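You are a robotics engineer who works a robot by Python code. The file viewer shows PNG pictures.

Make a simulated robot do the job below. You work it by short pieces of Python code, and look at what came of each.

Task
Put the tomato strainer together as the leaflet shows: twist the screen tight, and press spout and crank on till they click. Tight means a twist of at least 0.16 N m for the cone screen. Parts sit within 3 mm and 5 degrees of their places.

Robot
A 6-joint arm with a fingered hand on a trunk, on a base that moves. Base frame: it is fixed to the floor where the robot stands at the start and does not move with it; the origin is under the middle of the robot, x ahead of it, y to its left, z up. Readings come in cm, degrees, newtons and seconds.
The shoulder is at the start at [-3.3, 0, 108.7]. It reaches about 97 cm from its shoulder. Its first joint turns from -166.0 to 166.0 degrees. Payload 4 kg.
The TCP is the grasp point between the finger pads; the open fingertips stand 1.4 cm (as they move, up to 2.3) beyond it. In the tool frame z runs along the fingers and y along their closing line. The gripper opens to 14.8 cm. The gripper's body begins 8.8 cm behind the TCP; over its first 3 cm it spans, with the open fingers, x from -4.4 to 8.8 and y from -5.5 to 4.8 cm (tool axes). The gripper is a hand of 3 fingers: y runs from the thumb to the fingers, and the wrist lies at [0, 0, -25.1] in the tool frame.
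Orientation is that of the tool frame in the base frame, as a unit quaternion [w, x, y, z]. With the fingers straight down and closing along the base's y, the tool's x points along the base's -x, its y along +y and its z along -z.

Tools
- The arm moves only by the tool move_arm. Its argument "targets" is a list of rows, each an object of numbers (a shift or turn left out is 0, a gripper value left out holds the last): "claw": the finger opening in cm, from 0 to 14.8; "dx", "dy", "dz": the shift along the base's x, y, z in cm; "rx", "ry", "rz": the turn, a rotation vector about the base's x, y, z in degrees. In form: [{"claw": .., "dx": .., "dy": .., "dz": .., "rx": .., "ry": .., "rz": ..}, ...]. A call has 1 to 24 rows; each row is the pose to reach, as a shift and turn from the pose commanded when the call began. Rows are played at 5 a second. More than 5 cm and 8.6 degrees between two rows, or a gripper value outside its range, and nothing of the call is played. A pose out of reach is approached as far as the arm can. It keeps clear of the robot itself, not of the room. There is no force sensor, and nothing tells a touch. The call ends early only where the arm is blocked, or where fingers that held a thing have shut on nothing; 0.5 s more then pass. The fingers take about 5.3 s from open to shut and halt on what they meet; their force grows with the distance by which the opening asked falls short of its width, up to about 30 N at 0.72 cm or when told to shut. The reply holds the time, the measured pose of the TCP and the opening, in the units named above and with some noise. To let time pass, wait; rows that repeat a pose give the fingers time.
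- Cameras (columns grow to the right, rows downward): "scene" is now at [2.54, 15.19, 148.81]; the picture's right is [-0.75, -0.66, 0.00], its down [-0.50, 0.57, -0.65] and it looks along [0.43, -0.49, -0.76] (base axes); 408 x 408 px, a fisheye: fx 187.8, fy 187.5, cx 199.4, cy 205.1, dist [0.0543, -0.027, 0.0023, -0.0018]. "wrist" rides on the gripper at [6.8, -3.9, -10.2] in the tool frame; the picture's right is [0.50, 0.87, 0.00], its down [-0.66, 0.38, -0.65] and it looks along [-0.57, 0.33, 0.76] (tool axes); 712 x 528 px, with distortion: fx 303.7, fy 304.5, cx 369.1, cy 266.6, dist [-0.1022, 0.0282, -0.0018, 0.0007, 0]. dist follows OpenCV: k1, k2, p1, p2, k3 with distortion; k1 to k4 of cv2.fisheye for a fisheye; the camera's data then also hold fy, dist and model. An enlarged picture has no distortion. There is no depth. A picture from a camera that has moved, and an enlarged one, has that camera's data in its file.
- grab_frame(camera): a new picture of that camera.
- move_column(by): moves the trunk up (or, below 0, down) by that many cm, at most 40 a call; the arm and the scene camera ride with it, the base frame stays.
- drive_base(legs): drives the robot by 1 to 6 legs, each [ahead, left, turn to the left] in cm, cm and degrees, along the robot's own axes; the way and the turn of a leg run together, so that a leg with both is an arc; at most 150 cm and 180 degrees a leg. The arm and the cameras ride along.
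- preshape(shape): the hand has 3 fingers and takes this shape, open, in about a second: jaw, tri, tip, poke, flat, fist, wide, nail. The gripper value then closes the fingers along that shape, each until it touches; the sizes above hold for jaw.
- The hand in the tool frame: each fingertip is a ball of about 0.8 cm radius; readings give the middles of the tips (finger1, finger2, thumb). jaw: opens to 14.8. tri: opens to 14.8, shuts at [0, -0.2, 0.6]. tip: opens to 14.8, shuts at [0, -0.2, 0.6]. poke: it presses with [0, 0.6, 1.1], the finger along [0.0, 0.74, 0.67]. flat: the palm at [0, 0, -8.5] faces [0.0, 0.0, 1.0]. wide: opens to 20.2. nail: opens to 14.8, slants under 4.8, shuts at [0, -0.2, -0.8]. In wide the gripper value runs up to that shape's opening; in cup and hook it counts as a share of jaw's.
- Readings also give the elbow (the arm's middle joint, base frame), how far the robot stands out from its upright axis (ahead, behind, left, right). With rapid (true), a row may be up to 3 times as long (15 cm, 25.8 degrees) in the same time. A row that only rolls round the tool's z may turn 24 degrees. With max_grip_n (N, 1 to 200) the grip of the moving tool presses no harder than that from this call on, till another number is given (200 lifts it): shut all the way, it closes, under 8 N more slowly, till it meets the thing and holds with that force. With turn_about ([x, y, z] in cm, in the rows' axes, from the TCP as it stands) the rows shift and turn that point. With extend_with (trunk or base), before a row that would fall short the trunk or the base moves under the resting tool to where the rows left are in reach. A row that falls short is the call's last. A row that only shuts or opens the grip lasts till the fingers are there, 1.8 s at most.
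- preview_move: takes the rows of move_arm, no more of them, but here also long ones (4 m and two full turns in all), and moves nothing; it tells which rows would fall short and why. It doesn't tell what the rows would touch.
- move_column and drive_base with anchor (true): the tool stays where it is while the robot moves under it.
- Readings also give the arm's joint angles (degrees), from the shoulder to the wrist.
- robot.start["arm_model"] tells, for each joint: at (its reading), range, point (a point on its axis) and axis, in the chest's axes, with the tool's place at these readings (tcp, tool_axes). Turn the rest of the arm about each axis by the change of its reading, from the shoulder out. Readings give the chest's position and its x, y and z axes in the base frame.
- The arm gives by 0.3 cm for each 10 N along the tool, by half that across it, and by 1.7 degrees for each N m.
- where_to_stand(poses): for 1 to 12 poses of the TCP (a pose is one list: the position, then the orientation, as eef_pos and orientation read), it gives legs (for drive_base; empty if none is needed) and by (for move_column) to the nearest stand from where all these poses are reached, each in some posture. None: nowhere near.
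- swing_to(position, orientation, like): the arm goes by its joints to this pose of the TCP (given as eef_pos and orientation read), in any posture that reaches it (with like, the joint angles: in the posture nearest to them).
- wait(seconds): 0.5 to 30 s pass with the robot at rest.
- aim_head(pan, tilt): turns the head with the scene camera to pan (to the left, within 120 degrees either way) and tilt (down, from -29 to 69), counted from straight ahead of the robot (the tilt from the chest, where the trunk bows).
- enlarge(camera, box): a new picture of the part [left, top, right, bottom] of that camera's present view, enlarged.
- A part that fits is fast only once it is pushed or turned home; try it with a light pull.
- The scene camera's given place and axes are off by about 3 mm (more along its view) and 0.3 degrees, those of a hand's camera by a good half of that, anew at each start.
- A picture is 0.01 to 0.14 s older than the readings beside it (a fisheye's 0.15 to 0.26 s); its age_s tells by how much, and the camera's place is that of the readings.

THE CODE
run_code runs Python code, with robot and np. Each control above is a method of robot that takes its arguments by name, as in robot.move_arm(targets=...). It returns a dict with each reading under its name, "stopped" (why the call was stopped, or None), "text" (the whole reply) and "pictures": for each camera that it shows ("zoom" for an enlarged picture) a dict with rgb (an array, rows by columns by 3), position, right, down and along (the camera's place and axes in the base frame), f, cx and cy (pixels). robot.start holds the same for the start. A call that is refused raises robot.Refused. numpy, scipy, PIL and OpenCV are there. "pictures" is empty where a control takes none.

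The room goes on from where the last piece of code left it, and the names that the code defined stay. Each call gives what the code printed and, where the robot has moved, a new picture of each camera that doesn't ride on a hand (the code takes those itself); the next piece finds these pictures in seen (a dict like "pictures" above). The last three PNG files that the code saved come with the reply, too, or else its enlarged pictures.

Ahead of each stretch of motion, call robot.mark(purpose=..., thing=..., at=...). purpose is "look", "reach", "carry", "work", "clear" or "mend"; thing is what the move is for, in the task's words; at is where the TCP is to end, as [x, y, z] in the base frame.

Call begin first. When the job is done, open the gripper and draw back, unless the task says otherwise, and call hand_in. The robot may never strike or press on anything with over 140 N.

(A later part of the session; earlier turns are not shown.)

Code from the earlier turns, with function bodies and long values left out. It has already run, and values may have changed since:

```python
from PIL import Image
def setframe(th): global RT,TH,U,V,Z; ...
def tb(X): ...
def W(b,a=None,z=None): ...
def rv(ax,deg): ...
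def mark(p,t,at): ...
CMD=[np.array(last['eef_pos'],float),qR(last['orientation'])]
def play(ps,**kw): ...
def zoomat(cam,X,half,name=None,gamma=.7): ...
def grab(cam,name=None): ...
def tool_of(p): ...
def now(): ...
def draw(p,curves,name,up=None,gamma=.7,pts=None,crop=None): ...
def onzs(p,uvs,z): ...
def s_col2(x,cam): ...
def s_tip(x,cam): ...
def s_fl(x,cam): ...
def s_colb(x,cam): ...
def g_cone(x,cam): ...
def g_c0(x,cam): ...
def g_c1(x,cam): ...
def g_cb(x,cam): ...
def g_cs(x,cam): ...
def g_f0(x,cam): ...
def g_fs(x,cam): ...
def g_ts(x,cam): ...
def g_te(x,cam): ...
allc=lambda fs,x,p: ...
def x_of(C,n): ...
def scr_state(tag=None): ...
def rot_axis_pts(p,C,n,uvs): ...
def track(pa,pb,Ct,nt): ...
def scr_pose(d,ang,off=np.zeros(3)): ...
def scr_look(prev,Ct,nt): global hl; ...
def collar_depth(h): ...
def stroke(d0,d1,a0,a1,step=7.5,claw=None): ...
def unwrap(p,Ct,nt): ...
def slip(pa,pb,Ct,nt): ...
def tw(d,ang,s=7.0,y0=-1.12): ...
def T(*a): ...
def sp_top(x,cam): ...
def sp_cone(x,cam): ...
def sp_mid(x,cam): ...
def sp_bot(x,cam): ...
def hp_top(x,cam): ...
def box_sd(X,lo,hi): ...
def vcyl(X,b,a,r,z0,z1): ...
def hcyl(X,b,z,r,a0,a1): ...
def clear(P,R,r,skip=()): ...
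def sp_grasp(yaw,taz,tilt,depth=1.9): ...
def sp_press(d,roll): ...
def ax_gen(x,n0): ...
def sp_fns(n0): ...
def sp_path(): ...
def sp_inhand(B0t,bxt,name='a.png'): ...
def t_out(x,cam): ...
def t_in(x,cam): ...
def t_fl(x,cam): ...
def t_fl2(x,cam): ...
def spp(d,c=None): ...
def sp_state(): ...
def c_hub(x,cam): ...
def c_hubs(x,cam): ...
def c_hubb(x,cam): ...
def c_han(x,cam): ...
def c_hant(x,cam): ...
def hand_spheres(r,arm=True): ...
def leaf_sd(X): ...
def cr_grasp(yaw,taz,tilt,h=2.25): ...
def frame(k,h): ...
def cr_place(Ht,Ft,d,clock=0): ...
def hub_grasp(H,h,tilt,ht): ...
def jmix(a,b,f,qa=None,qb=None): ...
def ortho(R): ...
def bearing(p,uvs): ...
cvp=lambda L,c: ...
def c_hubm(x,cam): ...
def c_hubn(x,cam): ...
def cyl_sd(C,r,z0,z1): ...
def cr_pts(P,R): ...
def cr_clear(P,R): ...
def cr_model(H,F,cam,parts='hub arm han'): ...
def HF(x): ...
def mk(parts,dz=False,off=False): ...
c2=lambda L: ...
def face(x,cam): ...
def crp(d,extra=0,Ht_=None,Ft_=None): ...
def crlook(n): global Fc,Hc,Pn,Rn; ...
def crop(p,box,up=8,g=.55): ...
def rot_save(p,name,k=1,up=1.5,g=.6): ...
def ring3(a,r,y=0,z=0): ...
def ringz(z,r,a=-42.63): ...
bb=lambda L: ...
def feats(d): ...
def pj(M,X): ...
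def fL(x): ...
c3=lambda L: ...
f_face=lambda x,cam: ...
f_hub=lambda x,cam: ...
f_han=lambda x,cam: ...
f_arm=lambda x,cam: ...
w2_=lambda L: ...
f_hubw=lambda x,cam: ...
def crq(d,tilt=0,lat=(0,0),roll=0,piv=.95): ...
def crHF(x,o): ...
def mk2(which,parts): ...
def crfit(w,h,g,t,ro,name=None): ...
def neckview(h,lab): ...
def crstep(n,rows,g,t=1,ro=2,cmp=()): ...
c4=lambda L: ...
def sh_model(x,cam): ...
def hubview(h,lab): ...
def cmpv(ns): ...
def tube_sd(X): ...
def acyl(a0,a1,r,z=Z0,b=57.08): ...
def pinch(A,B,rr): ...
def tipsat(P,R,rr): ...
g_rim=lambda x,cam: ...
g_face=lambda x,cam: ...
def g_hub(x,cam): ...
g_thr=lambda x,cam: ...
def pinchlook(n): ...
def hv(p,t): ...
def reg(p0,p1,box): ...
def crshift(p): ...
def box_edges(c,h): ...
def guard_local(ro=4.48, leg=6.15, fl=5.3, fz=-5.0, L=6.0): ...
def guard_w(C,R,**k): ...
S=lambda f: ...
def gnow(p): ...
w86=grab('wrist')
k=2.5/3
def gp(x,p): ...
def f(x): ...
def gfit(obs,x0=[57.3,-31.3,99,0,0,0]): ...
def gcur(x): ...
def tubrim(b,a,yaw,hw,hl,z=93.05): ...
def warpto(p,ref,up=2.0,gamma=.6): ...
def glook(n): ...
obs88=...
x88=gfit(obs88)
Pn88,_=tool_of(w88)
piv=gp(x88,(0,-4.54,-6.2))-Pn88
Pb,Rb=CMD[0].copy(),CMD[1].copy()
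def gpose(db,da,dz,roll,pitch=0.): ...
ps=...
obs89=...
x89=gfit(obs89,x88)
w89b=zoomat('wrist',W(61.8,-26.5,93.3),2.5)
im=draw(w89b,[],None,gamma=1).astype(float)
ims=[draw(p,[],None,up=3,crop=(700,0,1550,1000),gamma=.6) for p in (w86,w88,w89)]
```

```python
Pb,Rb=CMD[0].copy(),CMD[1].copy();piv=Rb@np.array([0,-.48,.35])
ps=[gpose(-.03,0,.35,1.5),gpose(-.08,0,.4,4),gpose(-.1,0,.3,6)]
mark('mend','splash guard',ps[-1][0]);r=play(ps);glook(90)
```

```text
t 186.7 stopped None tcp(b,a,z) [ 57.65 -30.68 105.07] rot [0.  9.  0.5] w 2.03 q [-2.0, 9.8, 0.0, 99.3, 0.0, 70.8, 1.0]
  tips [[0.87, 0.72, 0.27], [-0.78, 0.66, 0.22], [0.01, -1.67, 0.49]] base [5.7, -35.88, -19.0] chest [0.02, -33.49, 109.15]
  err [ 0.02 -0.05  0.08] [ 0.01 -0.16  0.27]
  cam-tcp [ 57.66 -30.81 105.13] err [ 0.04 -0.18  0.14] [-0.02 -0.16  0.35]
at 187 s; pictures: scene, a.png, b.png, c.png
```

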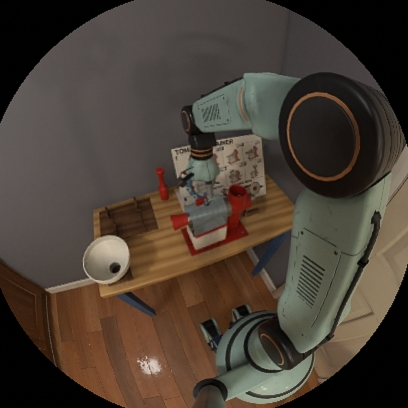

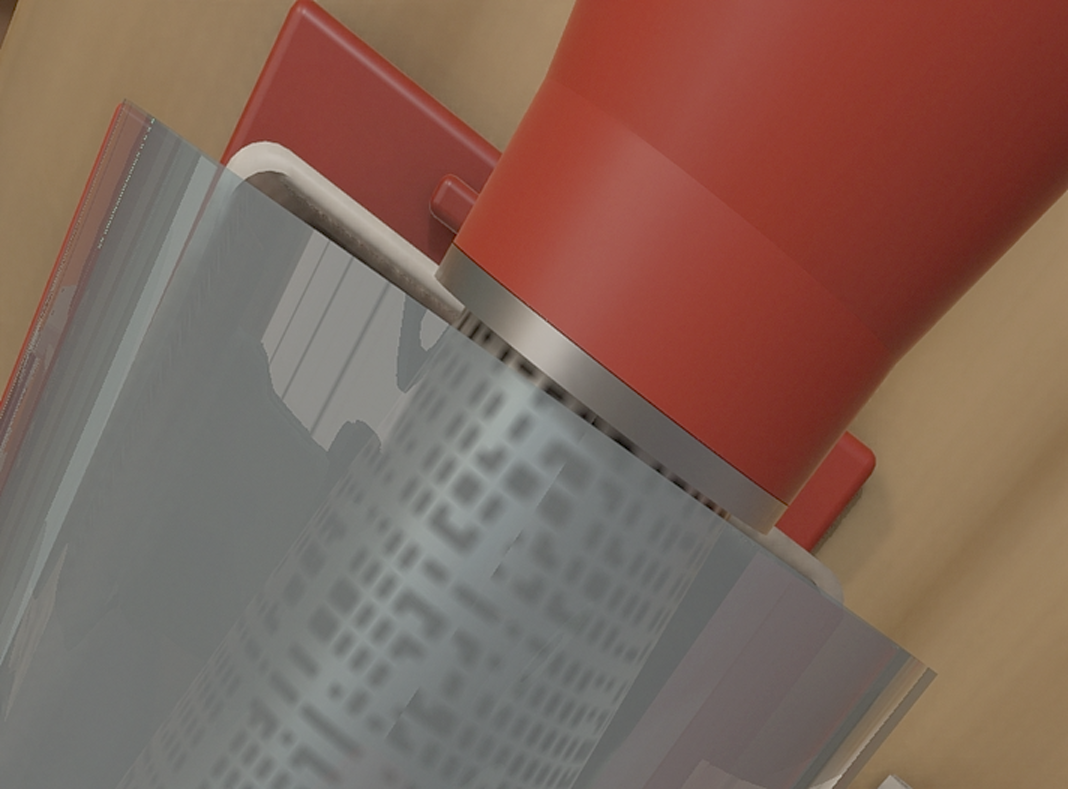

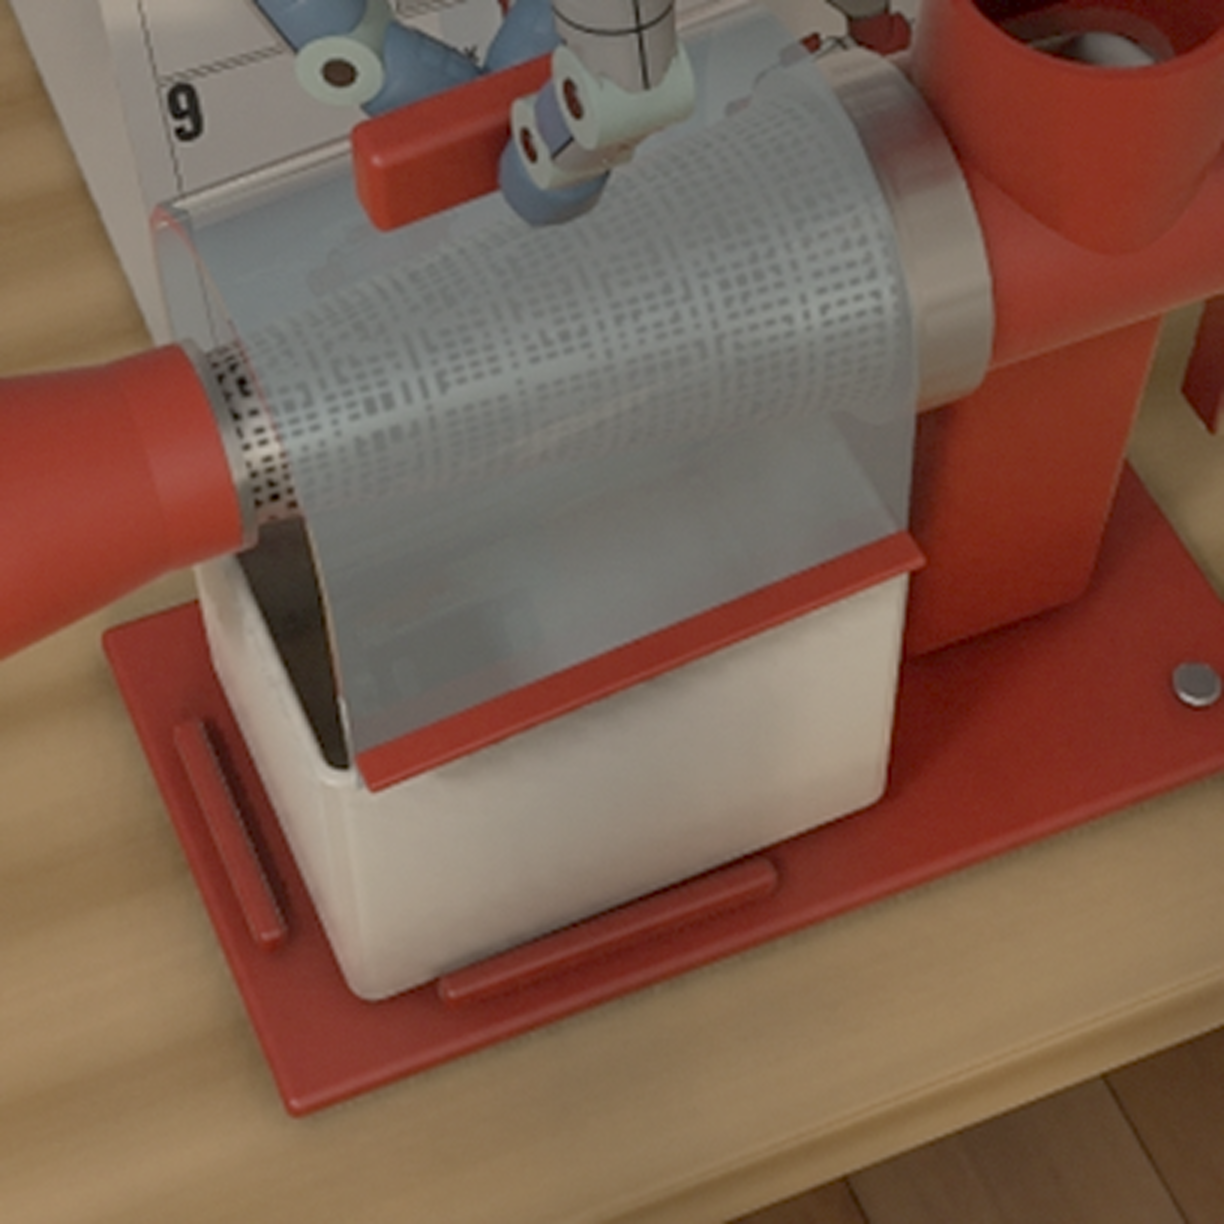

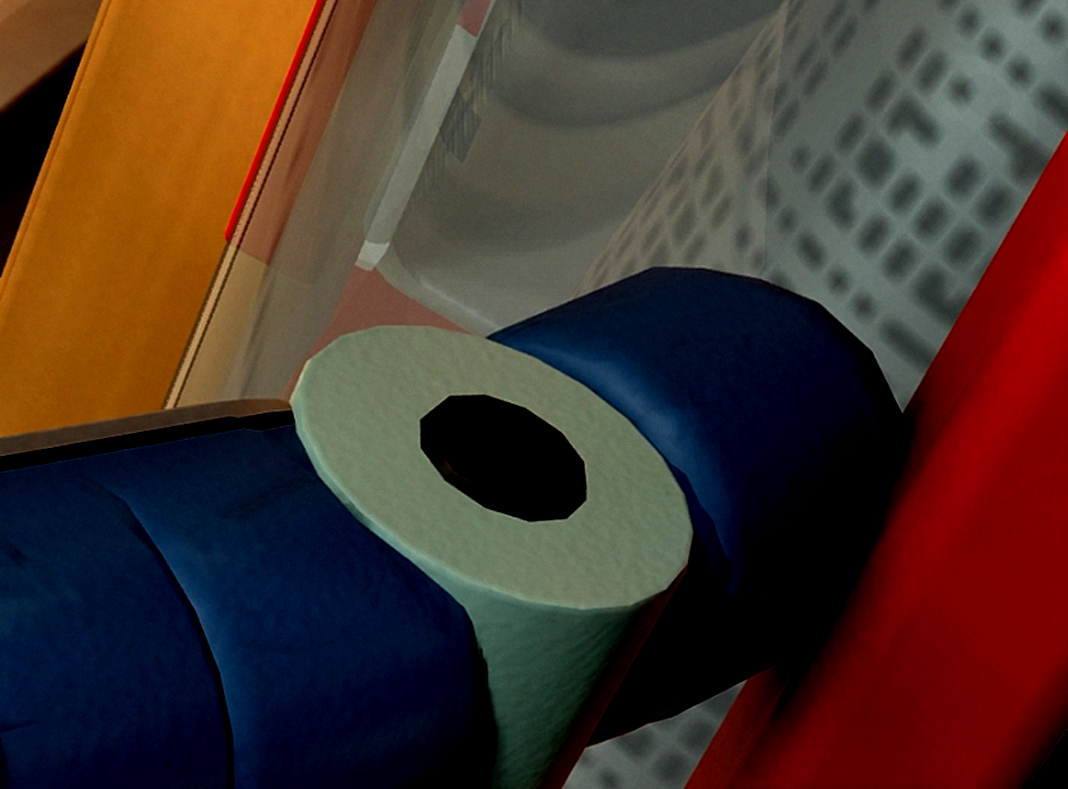

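```python
obs90=[(w90z,(122,102),(6,-5.35,-4.85),1),(w90c,(225,237),(-6,-5.35,-4.85),.7),
 (g90,(373*k,789*k),(6,-5.35,-4.85),1),(g90,(925*k,563*k),(-6,-5.35,-4.85),1),(g90,(356*k,756*k),(6,-4.55,-4.85),1),(g90,(907*k,530*k),(-6,-4.55,-4.85),1),(g90,(377*k,161*k),(2.85,-.4,6.55),1)]
x90=gfit(obs90,x88)
w90b=zoomat('wrist',W(61.5,-26.5,93.3),2.5);w90a=zoomat('wrist',W(52.5,-26.5,93.3),2.5)
for p,n in((w90b,'a.png'),(w90a,'b.png')):
    im=draw(p,[],None,gamma=1).astype(float);Image.fromarray(np.clip((im-40)*3.2,0,255).astype(np.uint8)).save(n)
print('front in/out',onzs(w90z,[(243,180),(226,166)],93.0).tolist(),onzs(w90c,[(392,240),(366,236)],93.6).tolist(),'left in',onzs(w90z,[(300,188),(440,305)],93.0).tolist(),'right out',onzs(w90c,[(400,290),(460,328)],93.6).tolist())
draw(w90,gcur(x90),'c.png',up=3,crop=(600,0,1600,1000))
```

```text
[ 56.89 -31.    99.4   -3.24   2.53   1.31] [ 2.5 -1.9  0.6 -0.6  1.   0.3  3.8 -3.2  1.6  0.6  2.2 -0.3  0.5 -0.4]
   (6, -4.48, -6.2) [ 52.   -25.46  93.08]
   (-6, -4.48, -6.2) [ 52.29 -37.44  93.75]
   (6, 4.48, -6.2) [ 60.95 -25.27  92.68]
   (-6, 4.48, -6.2) [ 61.24 -37.25  93.35]
   (0, 0, 5.6) [ 57.13 -30.68 104.98]
front in/out [[52.56, -25.41, 93.0], [52.31, -25.4, 93.0]] [[52.54, -37.49, 93.6], [52.32, -37.59, 93.6]] left in [[53.22, -25.11, 93.0], [55.41, -25.2, 93.0]] right out [[52.8, -37.91, 93.6], [53.43, -37.94, 93.6]]
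at 187 s; pictures: a.png, b.png, c.png
```

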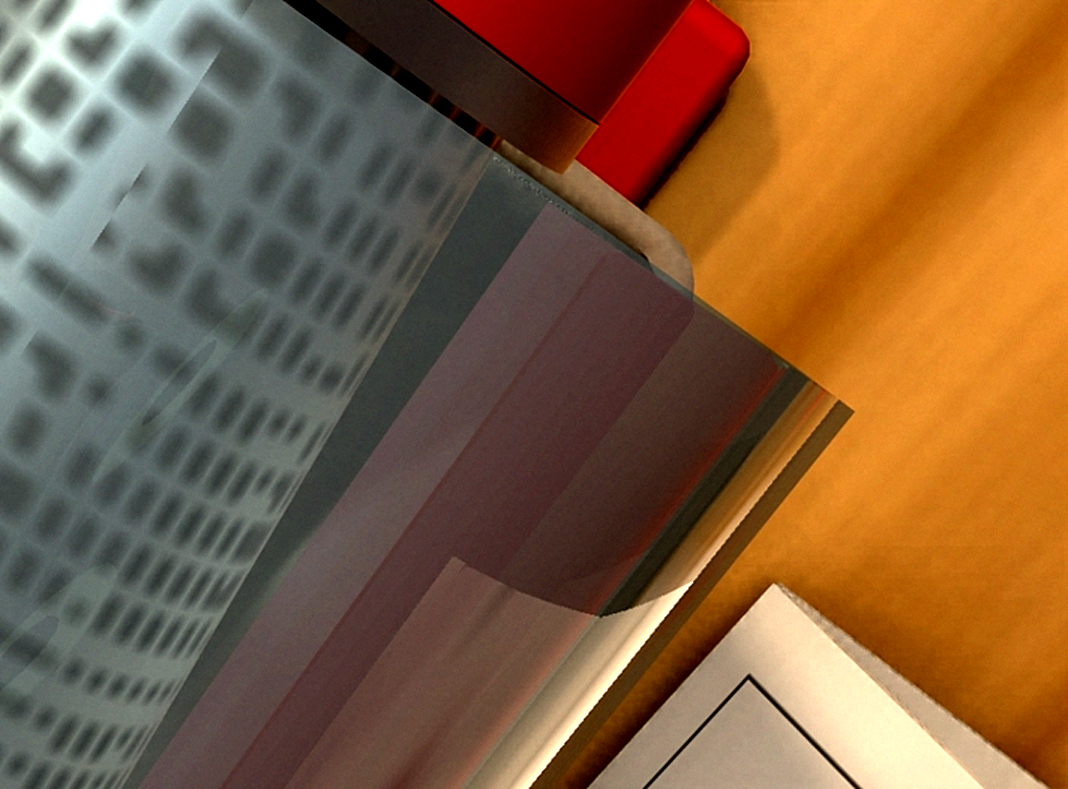

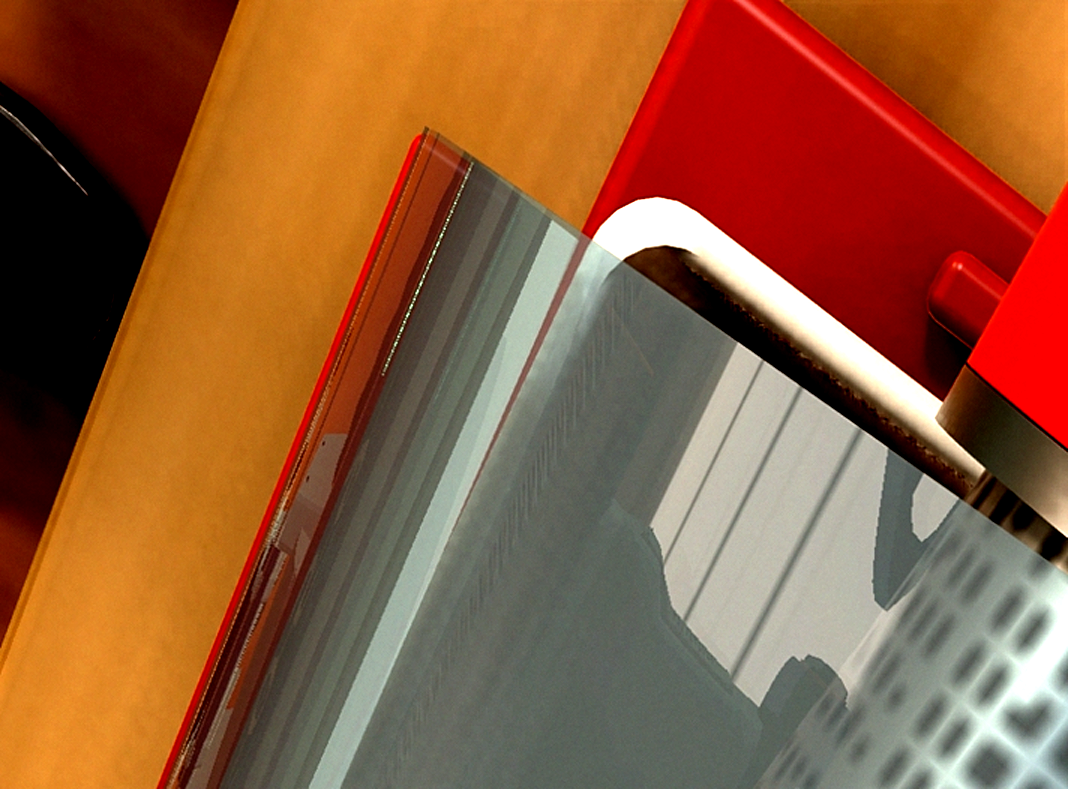

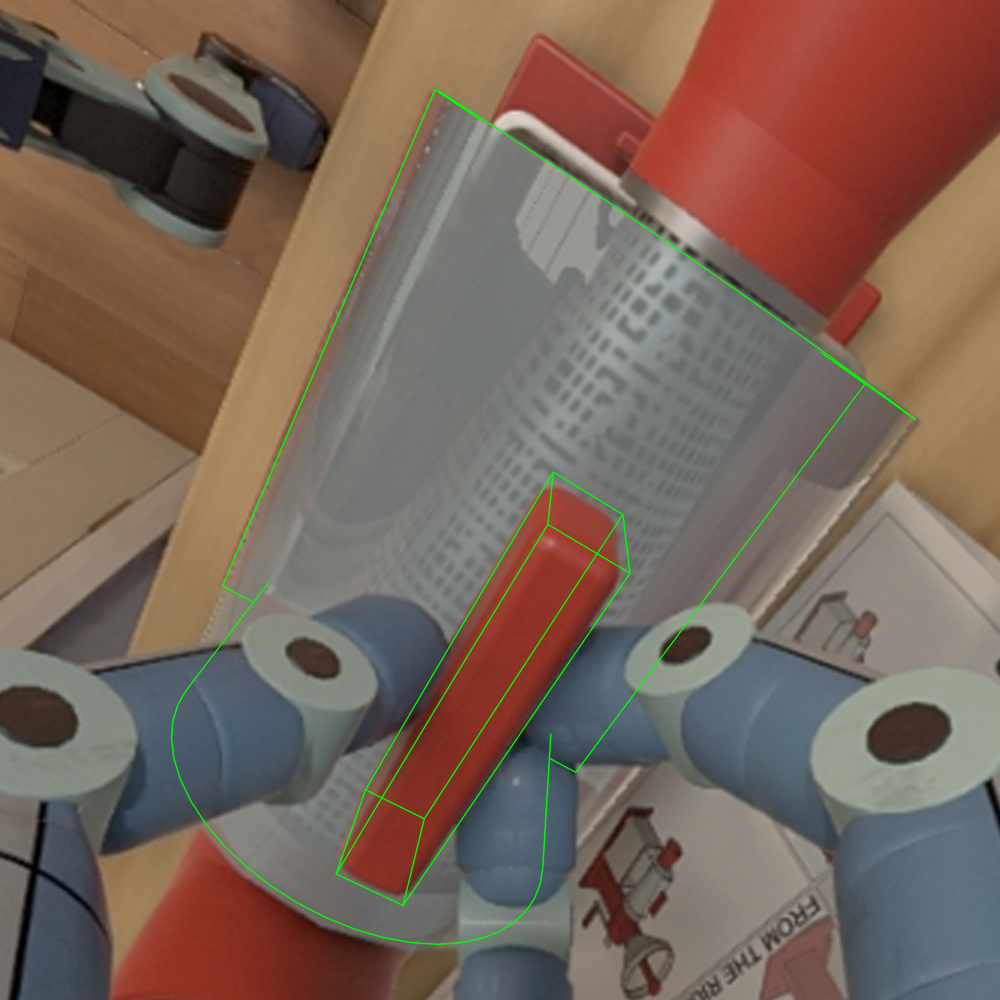

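```python
Pb,Rb=CMD[0].copy(),CMD[1].copy();piv=gp(x90,(0,-4.54,-6.2))-tool_of(w90)[0]
def gpose(db,da,dz,roll,pitch=0.,yaw=0.):
    Q=rv(Z,yaw)@rv(V,pitch)@rv(U,roll);return Pb+piv+db*V+da*U+dz*Z-Q@piv,Q@Rb,None
ps=[gpose(.12,0,.2,0,0,-.6),gpose(.48,0,.2,-.7,0,-1.3),gpose(.7,0,.12,-1.3,0,-1.3)]
mark('mend','splash guard',ps[-1][0]);r=play(ps)
def glook2(n):
    G=globals();now();G[f'w{n}']=grab('wrist');G[f'g{n}']=zoomat('scene',W(55,-32,92),6)
    for s,X,h in(('a',W(52.5,-26.5,93.3),2.5),('b',W(61.5,-26.5,93.3),2.5),('c',W(54.5,-37.3,95),4.5),('z',W(57,-25.6,93.5),6.2)): G[f'w{n}{s}']=zoomat('wrist',X,h)
    f=lambda p:np.clip((draw(p,[],None,gamma=1,up=1.125).astype(float)-35)*2.4,0,255).astype(np.uint8)
    Image.fromarray(np.vstack([np.hstack([f(G[f'w{n}a']),f(G[f'w{n}b'])]),np.hstack([f(G[f'w{n}c']),f(G[f'w{n}z'])])])).save('a.png');draw(G[f'g{n}'],[],'b.png',up=3,gamma=.6)
glook2(91)
```

```text
t 187.6 stopped None tcp(b,a,z) [ 58.08 -30.67 105.09] rot [ 0.3  7.9 -0.8] w 1.95 q [-1.8, 9.6, 0.0, 99.1, 0.3, 69.9, 2.1]
  tips [[0.72, 0.67, 0.31], [-0.77, 0.79, 0.37], [0.01, -1.67, 0.49]] base [5.7, -35.88, -19.0] chest [0.04, -33.49, 109.15]
  err [ 0.02  0.08 -0.14] [ 0.19 -0.05  0.18]
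  cam-tcp [ 58.15 -30.81 105.22] err [ 0.08 -0.06 -0.02] [0.19 0.17 0.15]
at 188 s; pictures: scene, a.png, b.png
```

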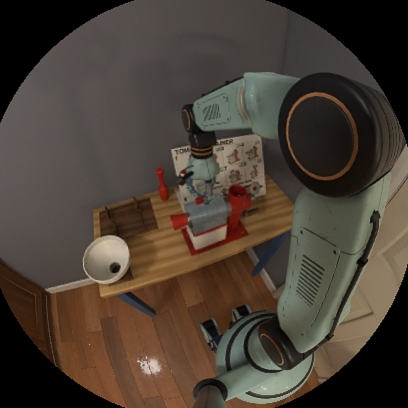

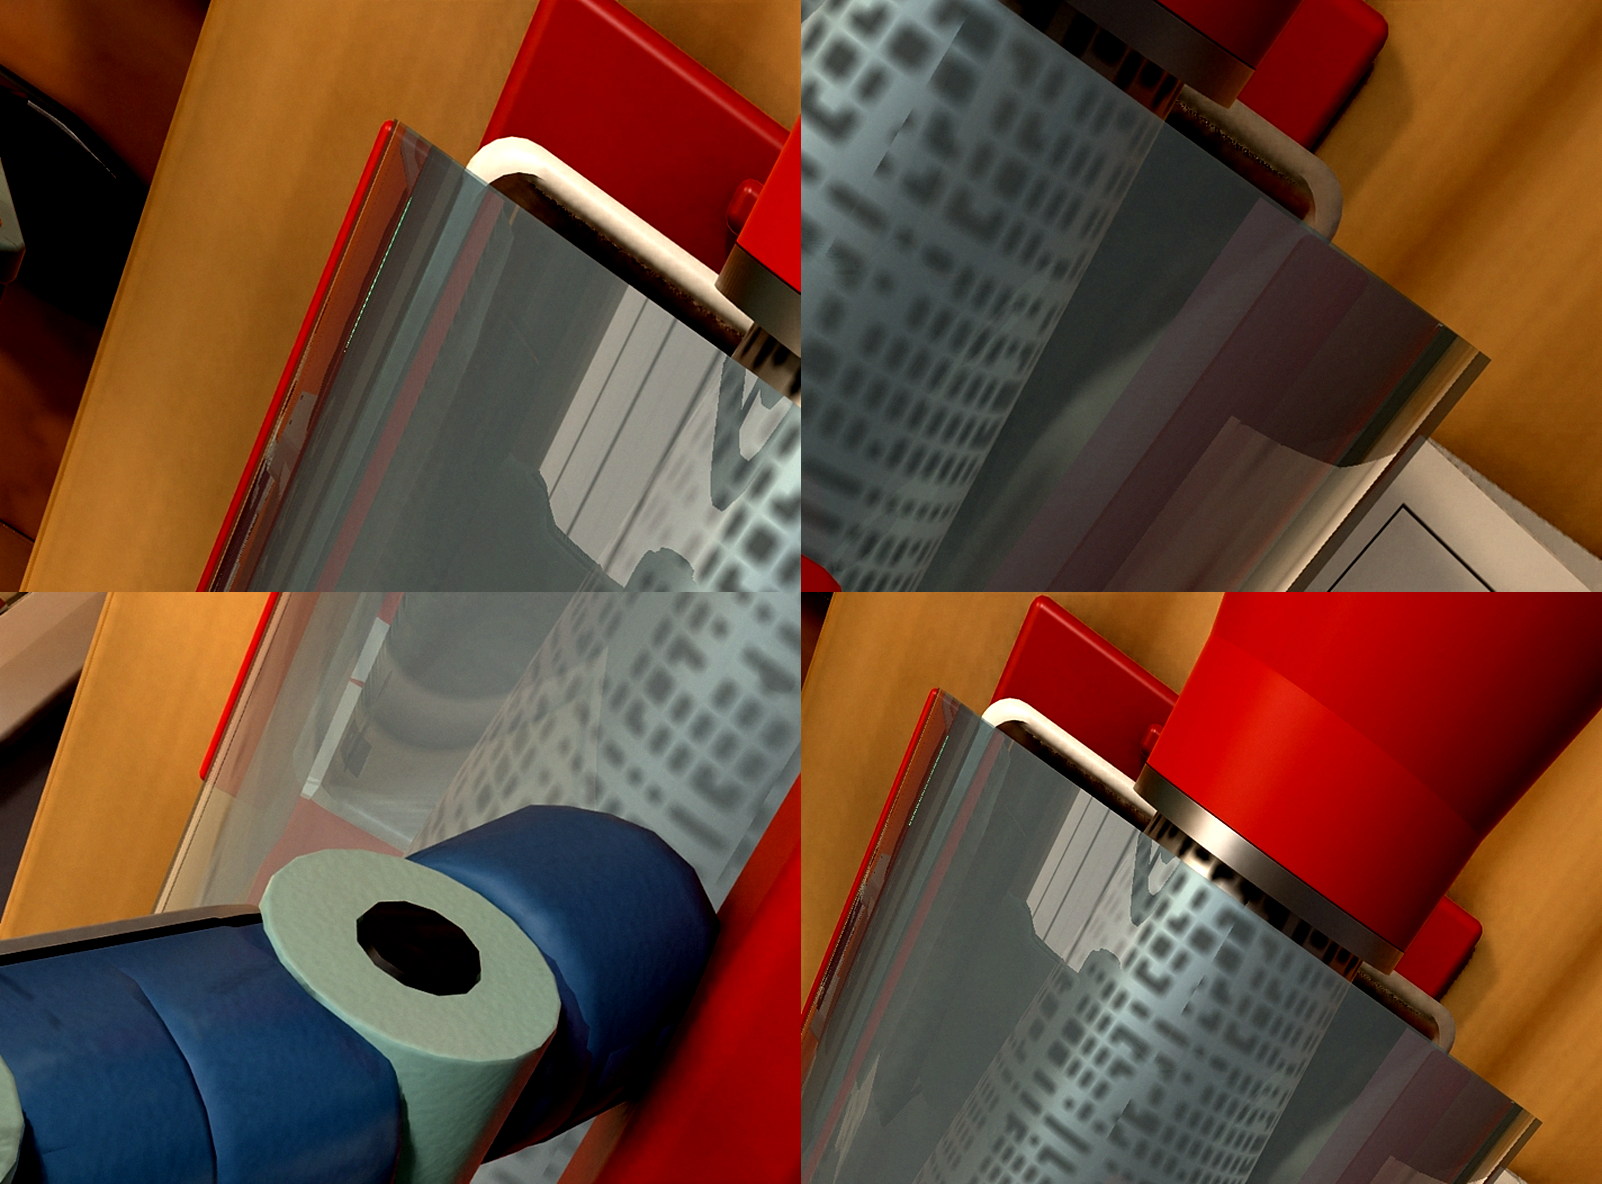

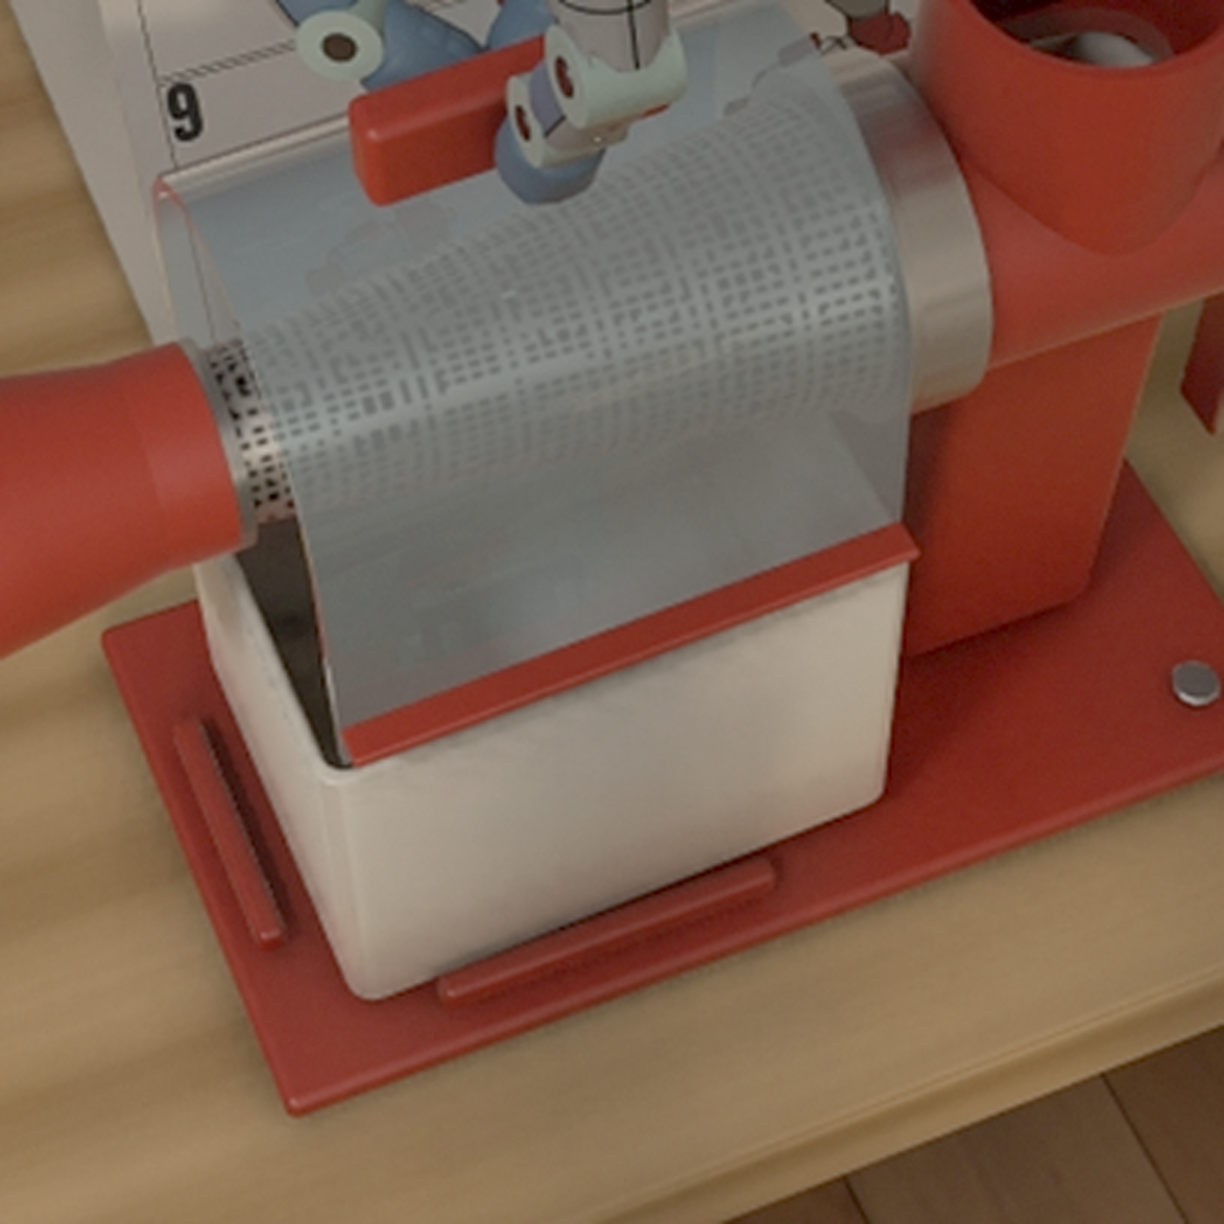

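```python
q=lambda x,y,ox=0,oy=0:((x-ox)*1.5/1.125,(y-oy)*1.5/1.125)
print('front leg strip L out/in',onzs(w91a,[q(440,300),q(456,305),q(488,187),q(504,197)],93.25).tolist())
print('tub front out/in L',onzs(w91a,[q(466,168),q(486,186)],93.0).tolist(),'left in',onzs(w91a,[q(550,186),q(740,325)],93.0).tolist())
print('front leg strip R out/in',onzs(w91c,[q(302,791,0,592),q(314,798,0,592),q(377,617,0,592),q(390,624,0,592)],93.9).tolist())
print('right out',onzs(w91c,[q(330,808,0,592),q(405,848,0,592)],93.6).tolist())
print('back leg L inner',onzs(w91b,[q(1258,200,801)],93.0).tolist(),'tub left in',onzs(w91b,[q(1200,112,801),q(1290,172,801)],93.0).tolist(),'back in/out',onzs(w91b,[q(1308,218,801),q(1331,236,801)],93.0).tolist())
obs91=[(w91a,q(388,122),(6,-5.35,-4.85),.7),(w91c,q(201,777,0,592),(-6,-5.35,-4.85),.7),
 (g91,(357*k,764*k),(6,-5.35,-4.85),1),(g91,(919*k,553*k),(-6,-5.35,-4.85),1),(g91,(341*k,731*k),(6,-4.55,-4.85),1),(g91,(901*k,521*k),(-6,-4.55,-4.85),1),(g91,(373*k,135*k),(2.85,-.4,6.55),1)]
x91=gfit(obs91,x88)
im=draw(w91c,[],None,gamma=1,up=4.5,crop=(700,200,1900,1200)).astype(float);Image.fromarray(np.clip((im-65)*4.5,0,255).astype(np.uint8)).save('a.png')
```

```text
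front leg strip L out/in [[52.79, -26.28, 93.25], [52.96, -26.24, 93.25], [52.8, -25.22, 93.25], [52.98, -25.21, 93.25]]
tub front out/in L [[52.5, -25.21, 93.0], [52.74, -25.24, 93.0]] left in [[53.31, -24.92, 93.0], [55.61, -24.94, 93.0]]
front leg strip R out/in [[52.76, -37.42, 93.9], [52.92, -37.43, 93.9], [52.79, -34.88, 93.9], [52.95, -34.88, 93.9]]
right out [[53.1, -37.62, 93.6], [54.13, -37.61, 93.6]]
back leg L inner [[61.5, -25.34, 93.0]] tub left in [[60.43, -24.99, 93.0], [61.6, -24.96, 93.0]] back in/out [[62.07, -25.21, 93.0], [62.39, -25.22, 93.0]]
[ 57.41 -31.07  99.33  -2.58   2.55  -0.38] [-5.3  4.2 -0.6 -0.4 -2.5 -0.7 -3.4 -0.3 -1.6 -0.4 -3.9  1.5 -0.6  0.6]
   (6, -4.48, -6.2) [ 52.69 -25.32  93.07]
   (-6, -4.48, -6.2) [ 52.62 -37.31  93.62]
   (6, 4.48, -6.2) [ 61.64 -25.39  92.68]
   (-6, 4.48, -6.2) [ 61.57 -37.38  93.22]
   (0, 0, 5.6) [ 57.66 -30.82 104.92]
at 188 s; pictures: a.png
```

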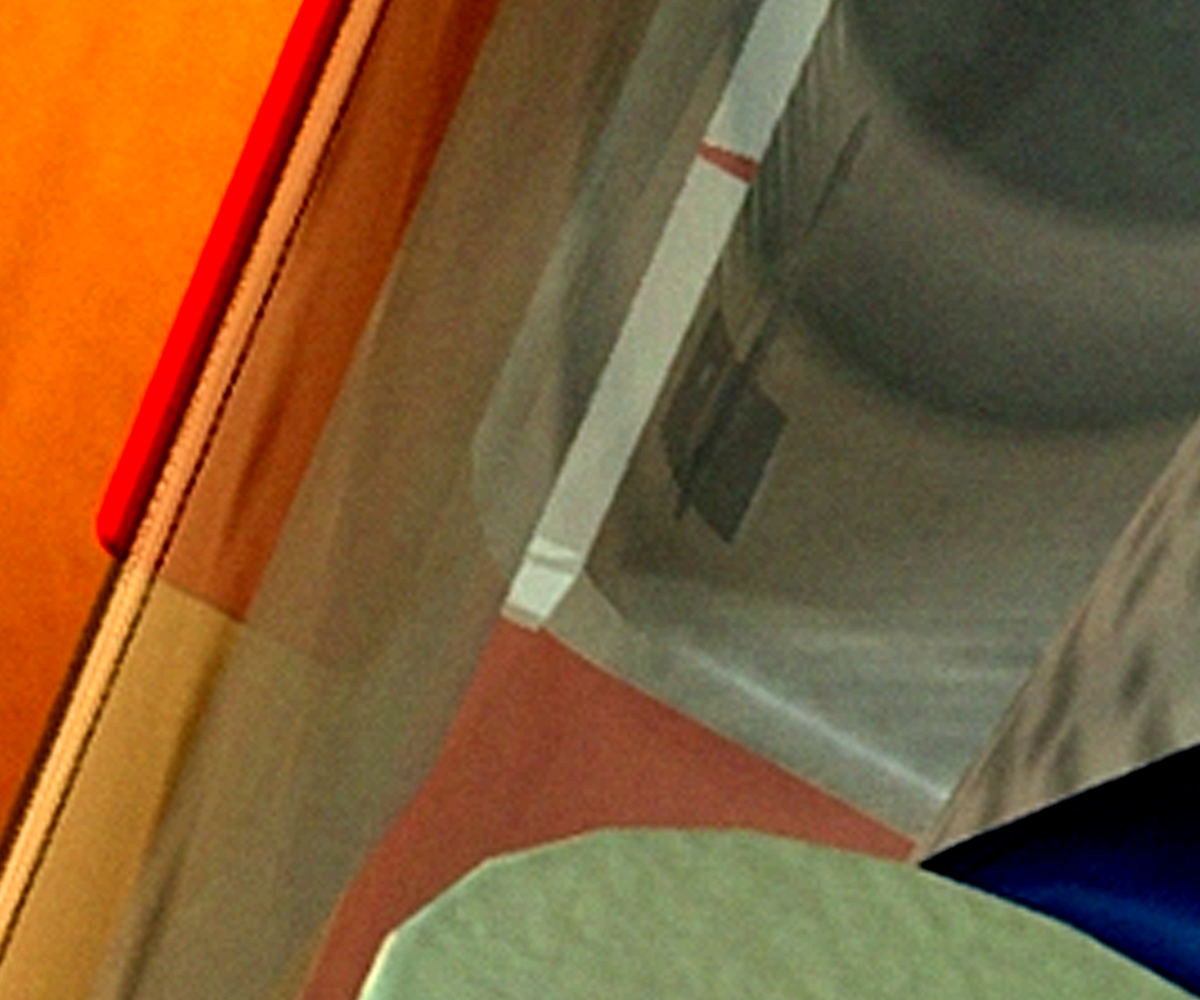

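```python
Pb,Rb=CMD[0].copy(),CMD[1].copy();piv=gp(x91,(0,-4.54,-6.2))-tool_of(w91)[0]
ps=[gpose(.17,.2,0,-.3),gpose(.2,.2,-.25,-1.0),gpose(.2,.19,-.55,-1.8),gpose(.2,.17,-.85,-2.4)]
mark('mend','tub',ps[-1][0]);r=play(ps);glook2(92)
```

```text
t 188.8 stopped None tcp(b,a,z) [ 57.8  -30.54 104.56] rot [ 0.1  5.6 -0.9] w 1.95 q [-2.2, 7.9, 0.0, 102.5, -0.1, 65.8, 2.5]
  tips [[0.72, 0.67, 0.31], [-0.77, 0.79, 0.37], [0.01, -1.67, 0.49]] base [5.7, -35.88, -19.0] chest [0.03, -33.49, 109.15]
  err [ 0.03  0.04 -0.04] [-0.05  0.1   0.12]
  cam-tcp [ 57.68 -30.55 104.64] err [-0.09  0.03  0.04] [-0.1   0.03  0.19]
at 189 s; pictures: scene, a.png, b.png
```

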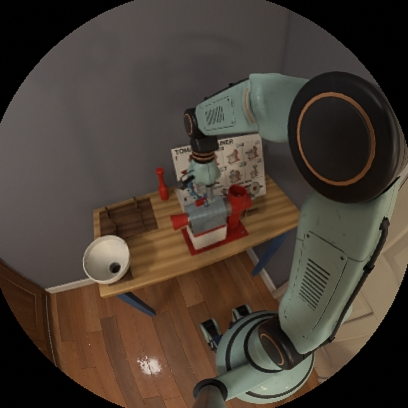

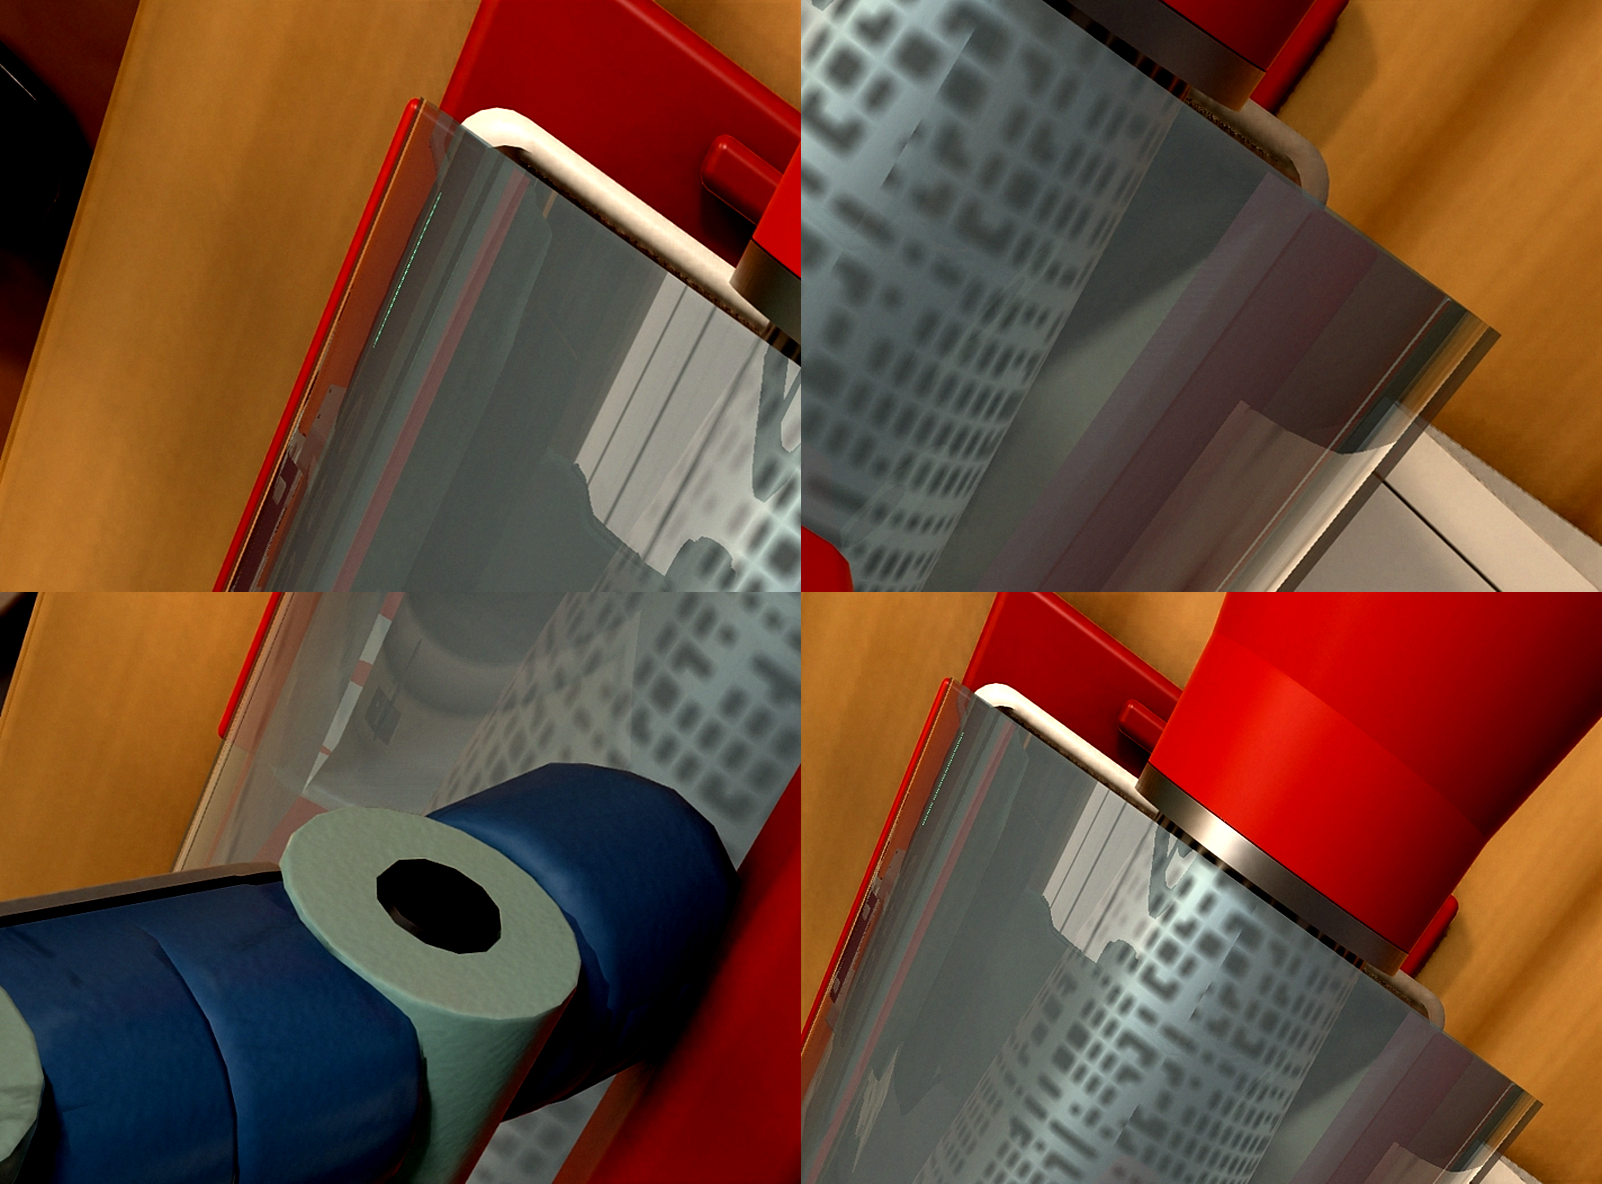

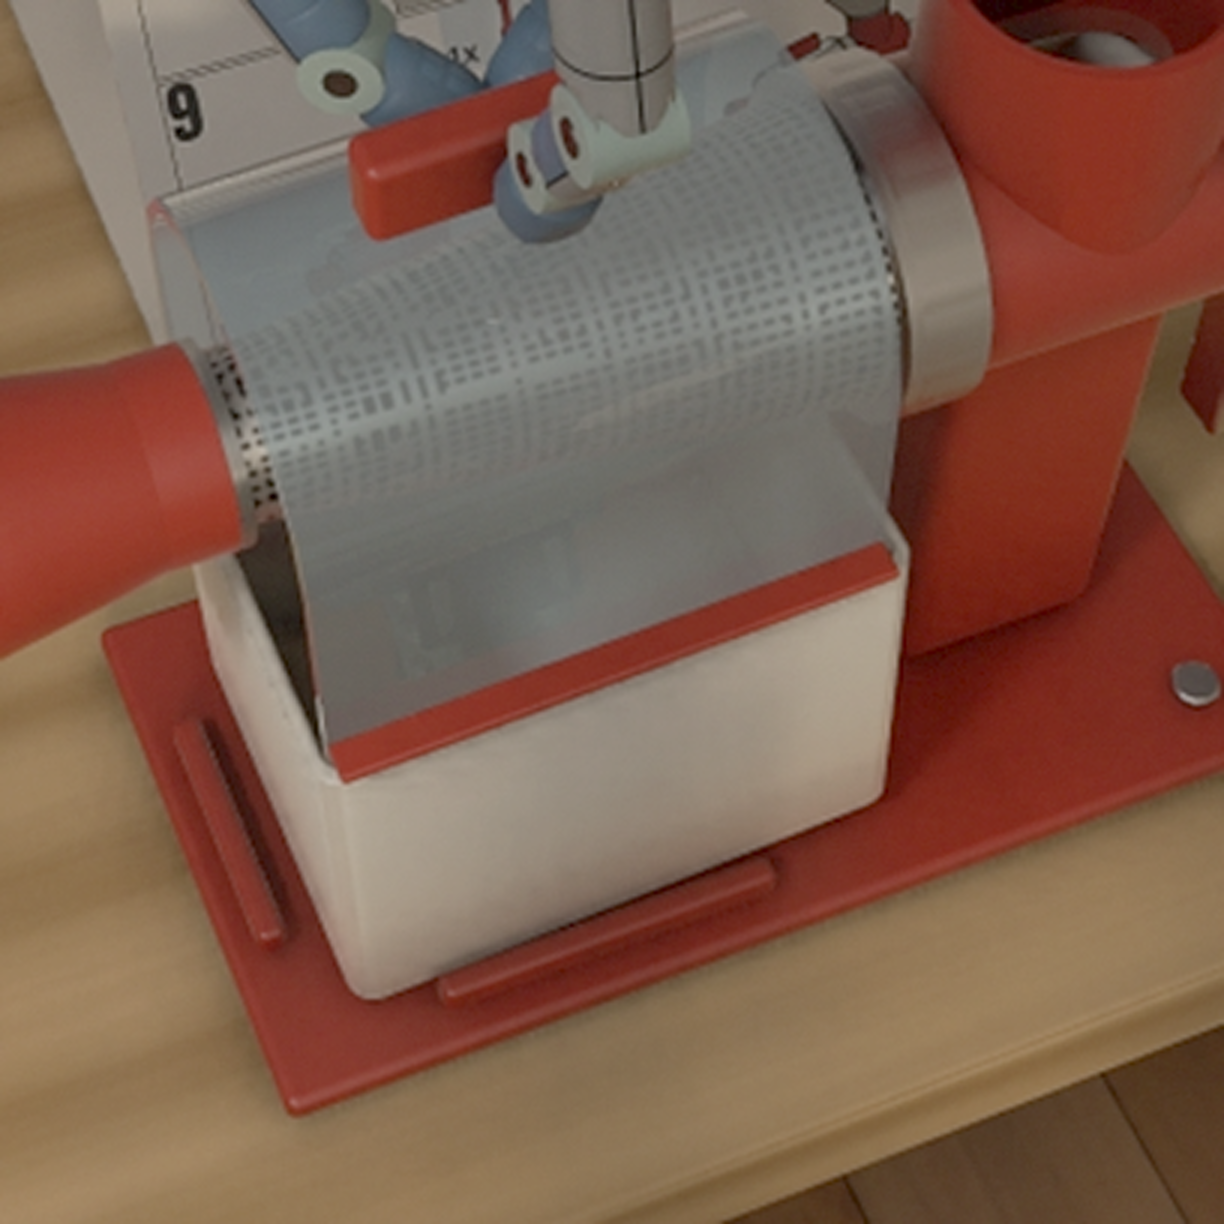

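```python
Pb,Rb=CMD[0].copy(),CMD[1].copy();P92,R92=Pb.copy(),Rb.copy()
ps=[gpose(0,d,0,0) for d in (.25,.5,.7,.9)]
mark('mend','tub',ps[-1][0]);r=play(ps);glook2(93)
```

```text
t 190.1 stopped None tcp(b,a,z) [ 57.8  -29.7  104.63] rot [ 0.1  5.6 -0.9] w 1.92 q [-3.5, 8.0, 0.0, 102.4, -0.2, 65.9, 3.9]
  tips [[0.86, 0.76, 0.17], [-0.77, 0.79, 0.37], [-0.01, -1.56, 0.46]] base [5.7, -35.88, -19.0] chest [0.03, -33.5, 109.15]
  err [ 0.04 -0.02  0.03] [-0.05  0.1   0.12]
  cam-tcp [ 57.86 -29.74 104.65] err [ 0.1  -0.06  0.04] [-0.18 -0.04  0.12]
at 190 s; pictures: scene, a.png, b.png
```

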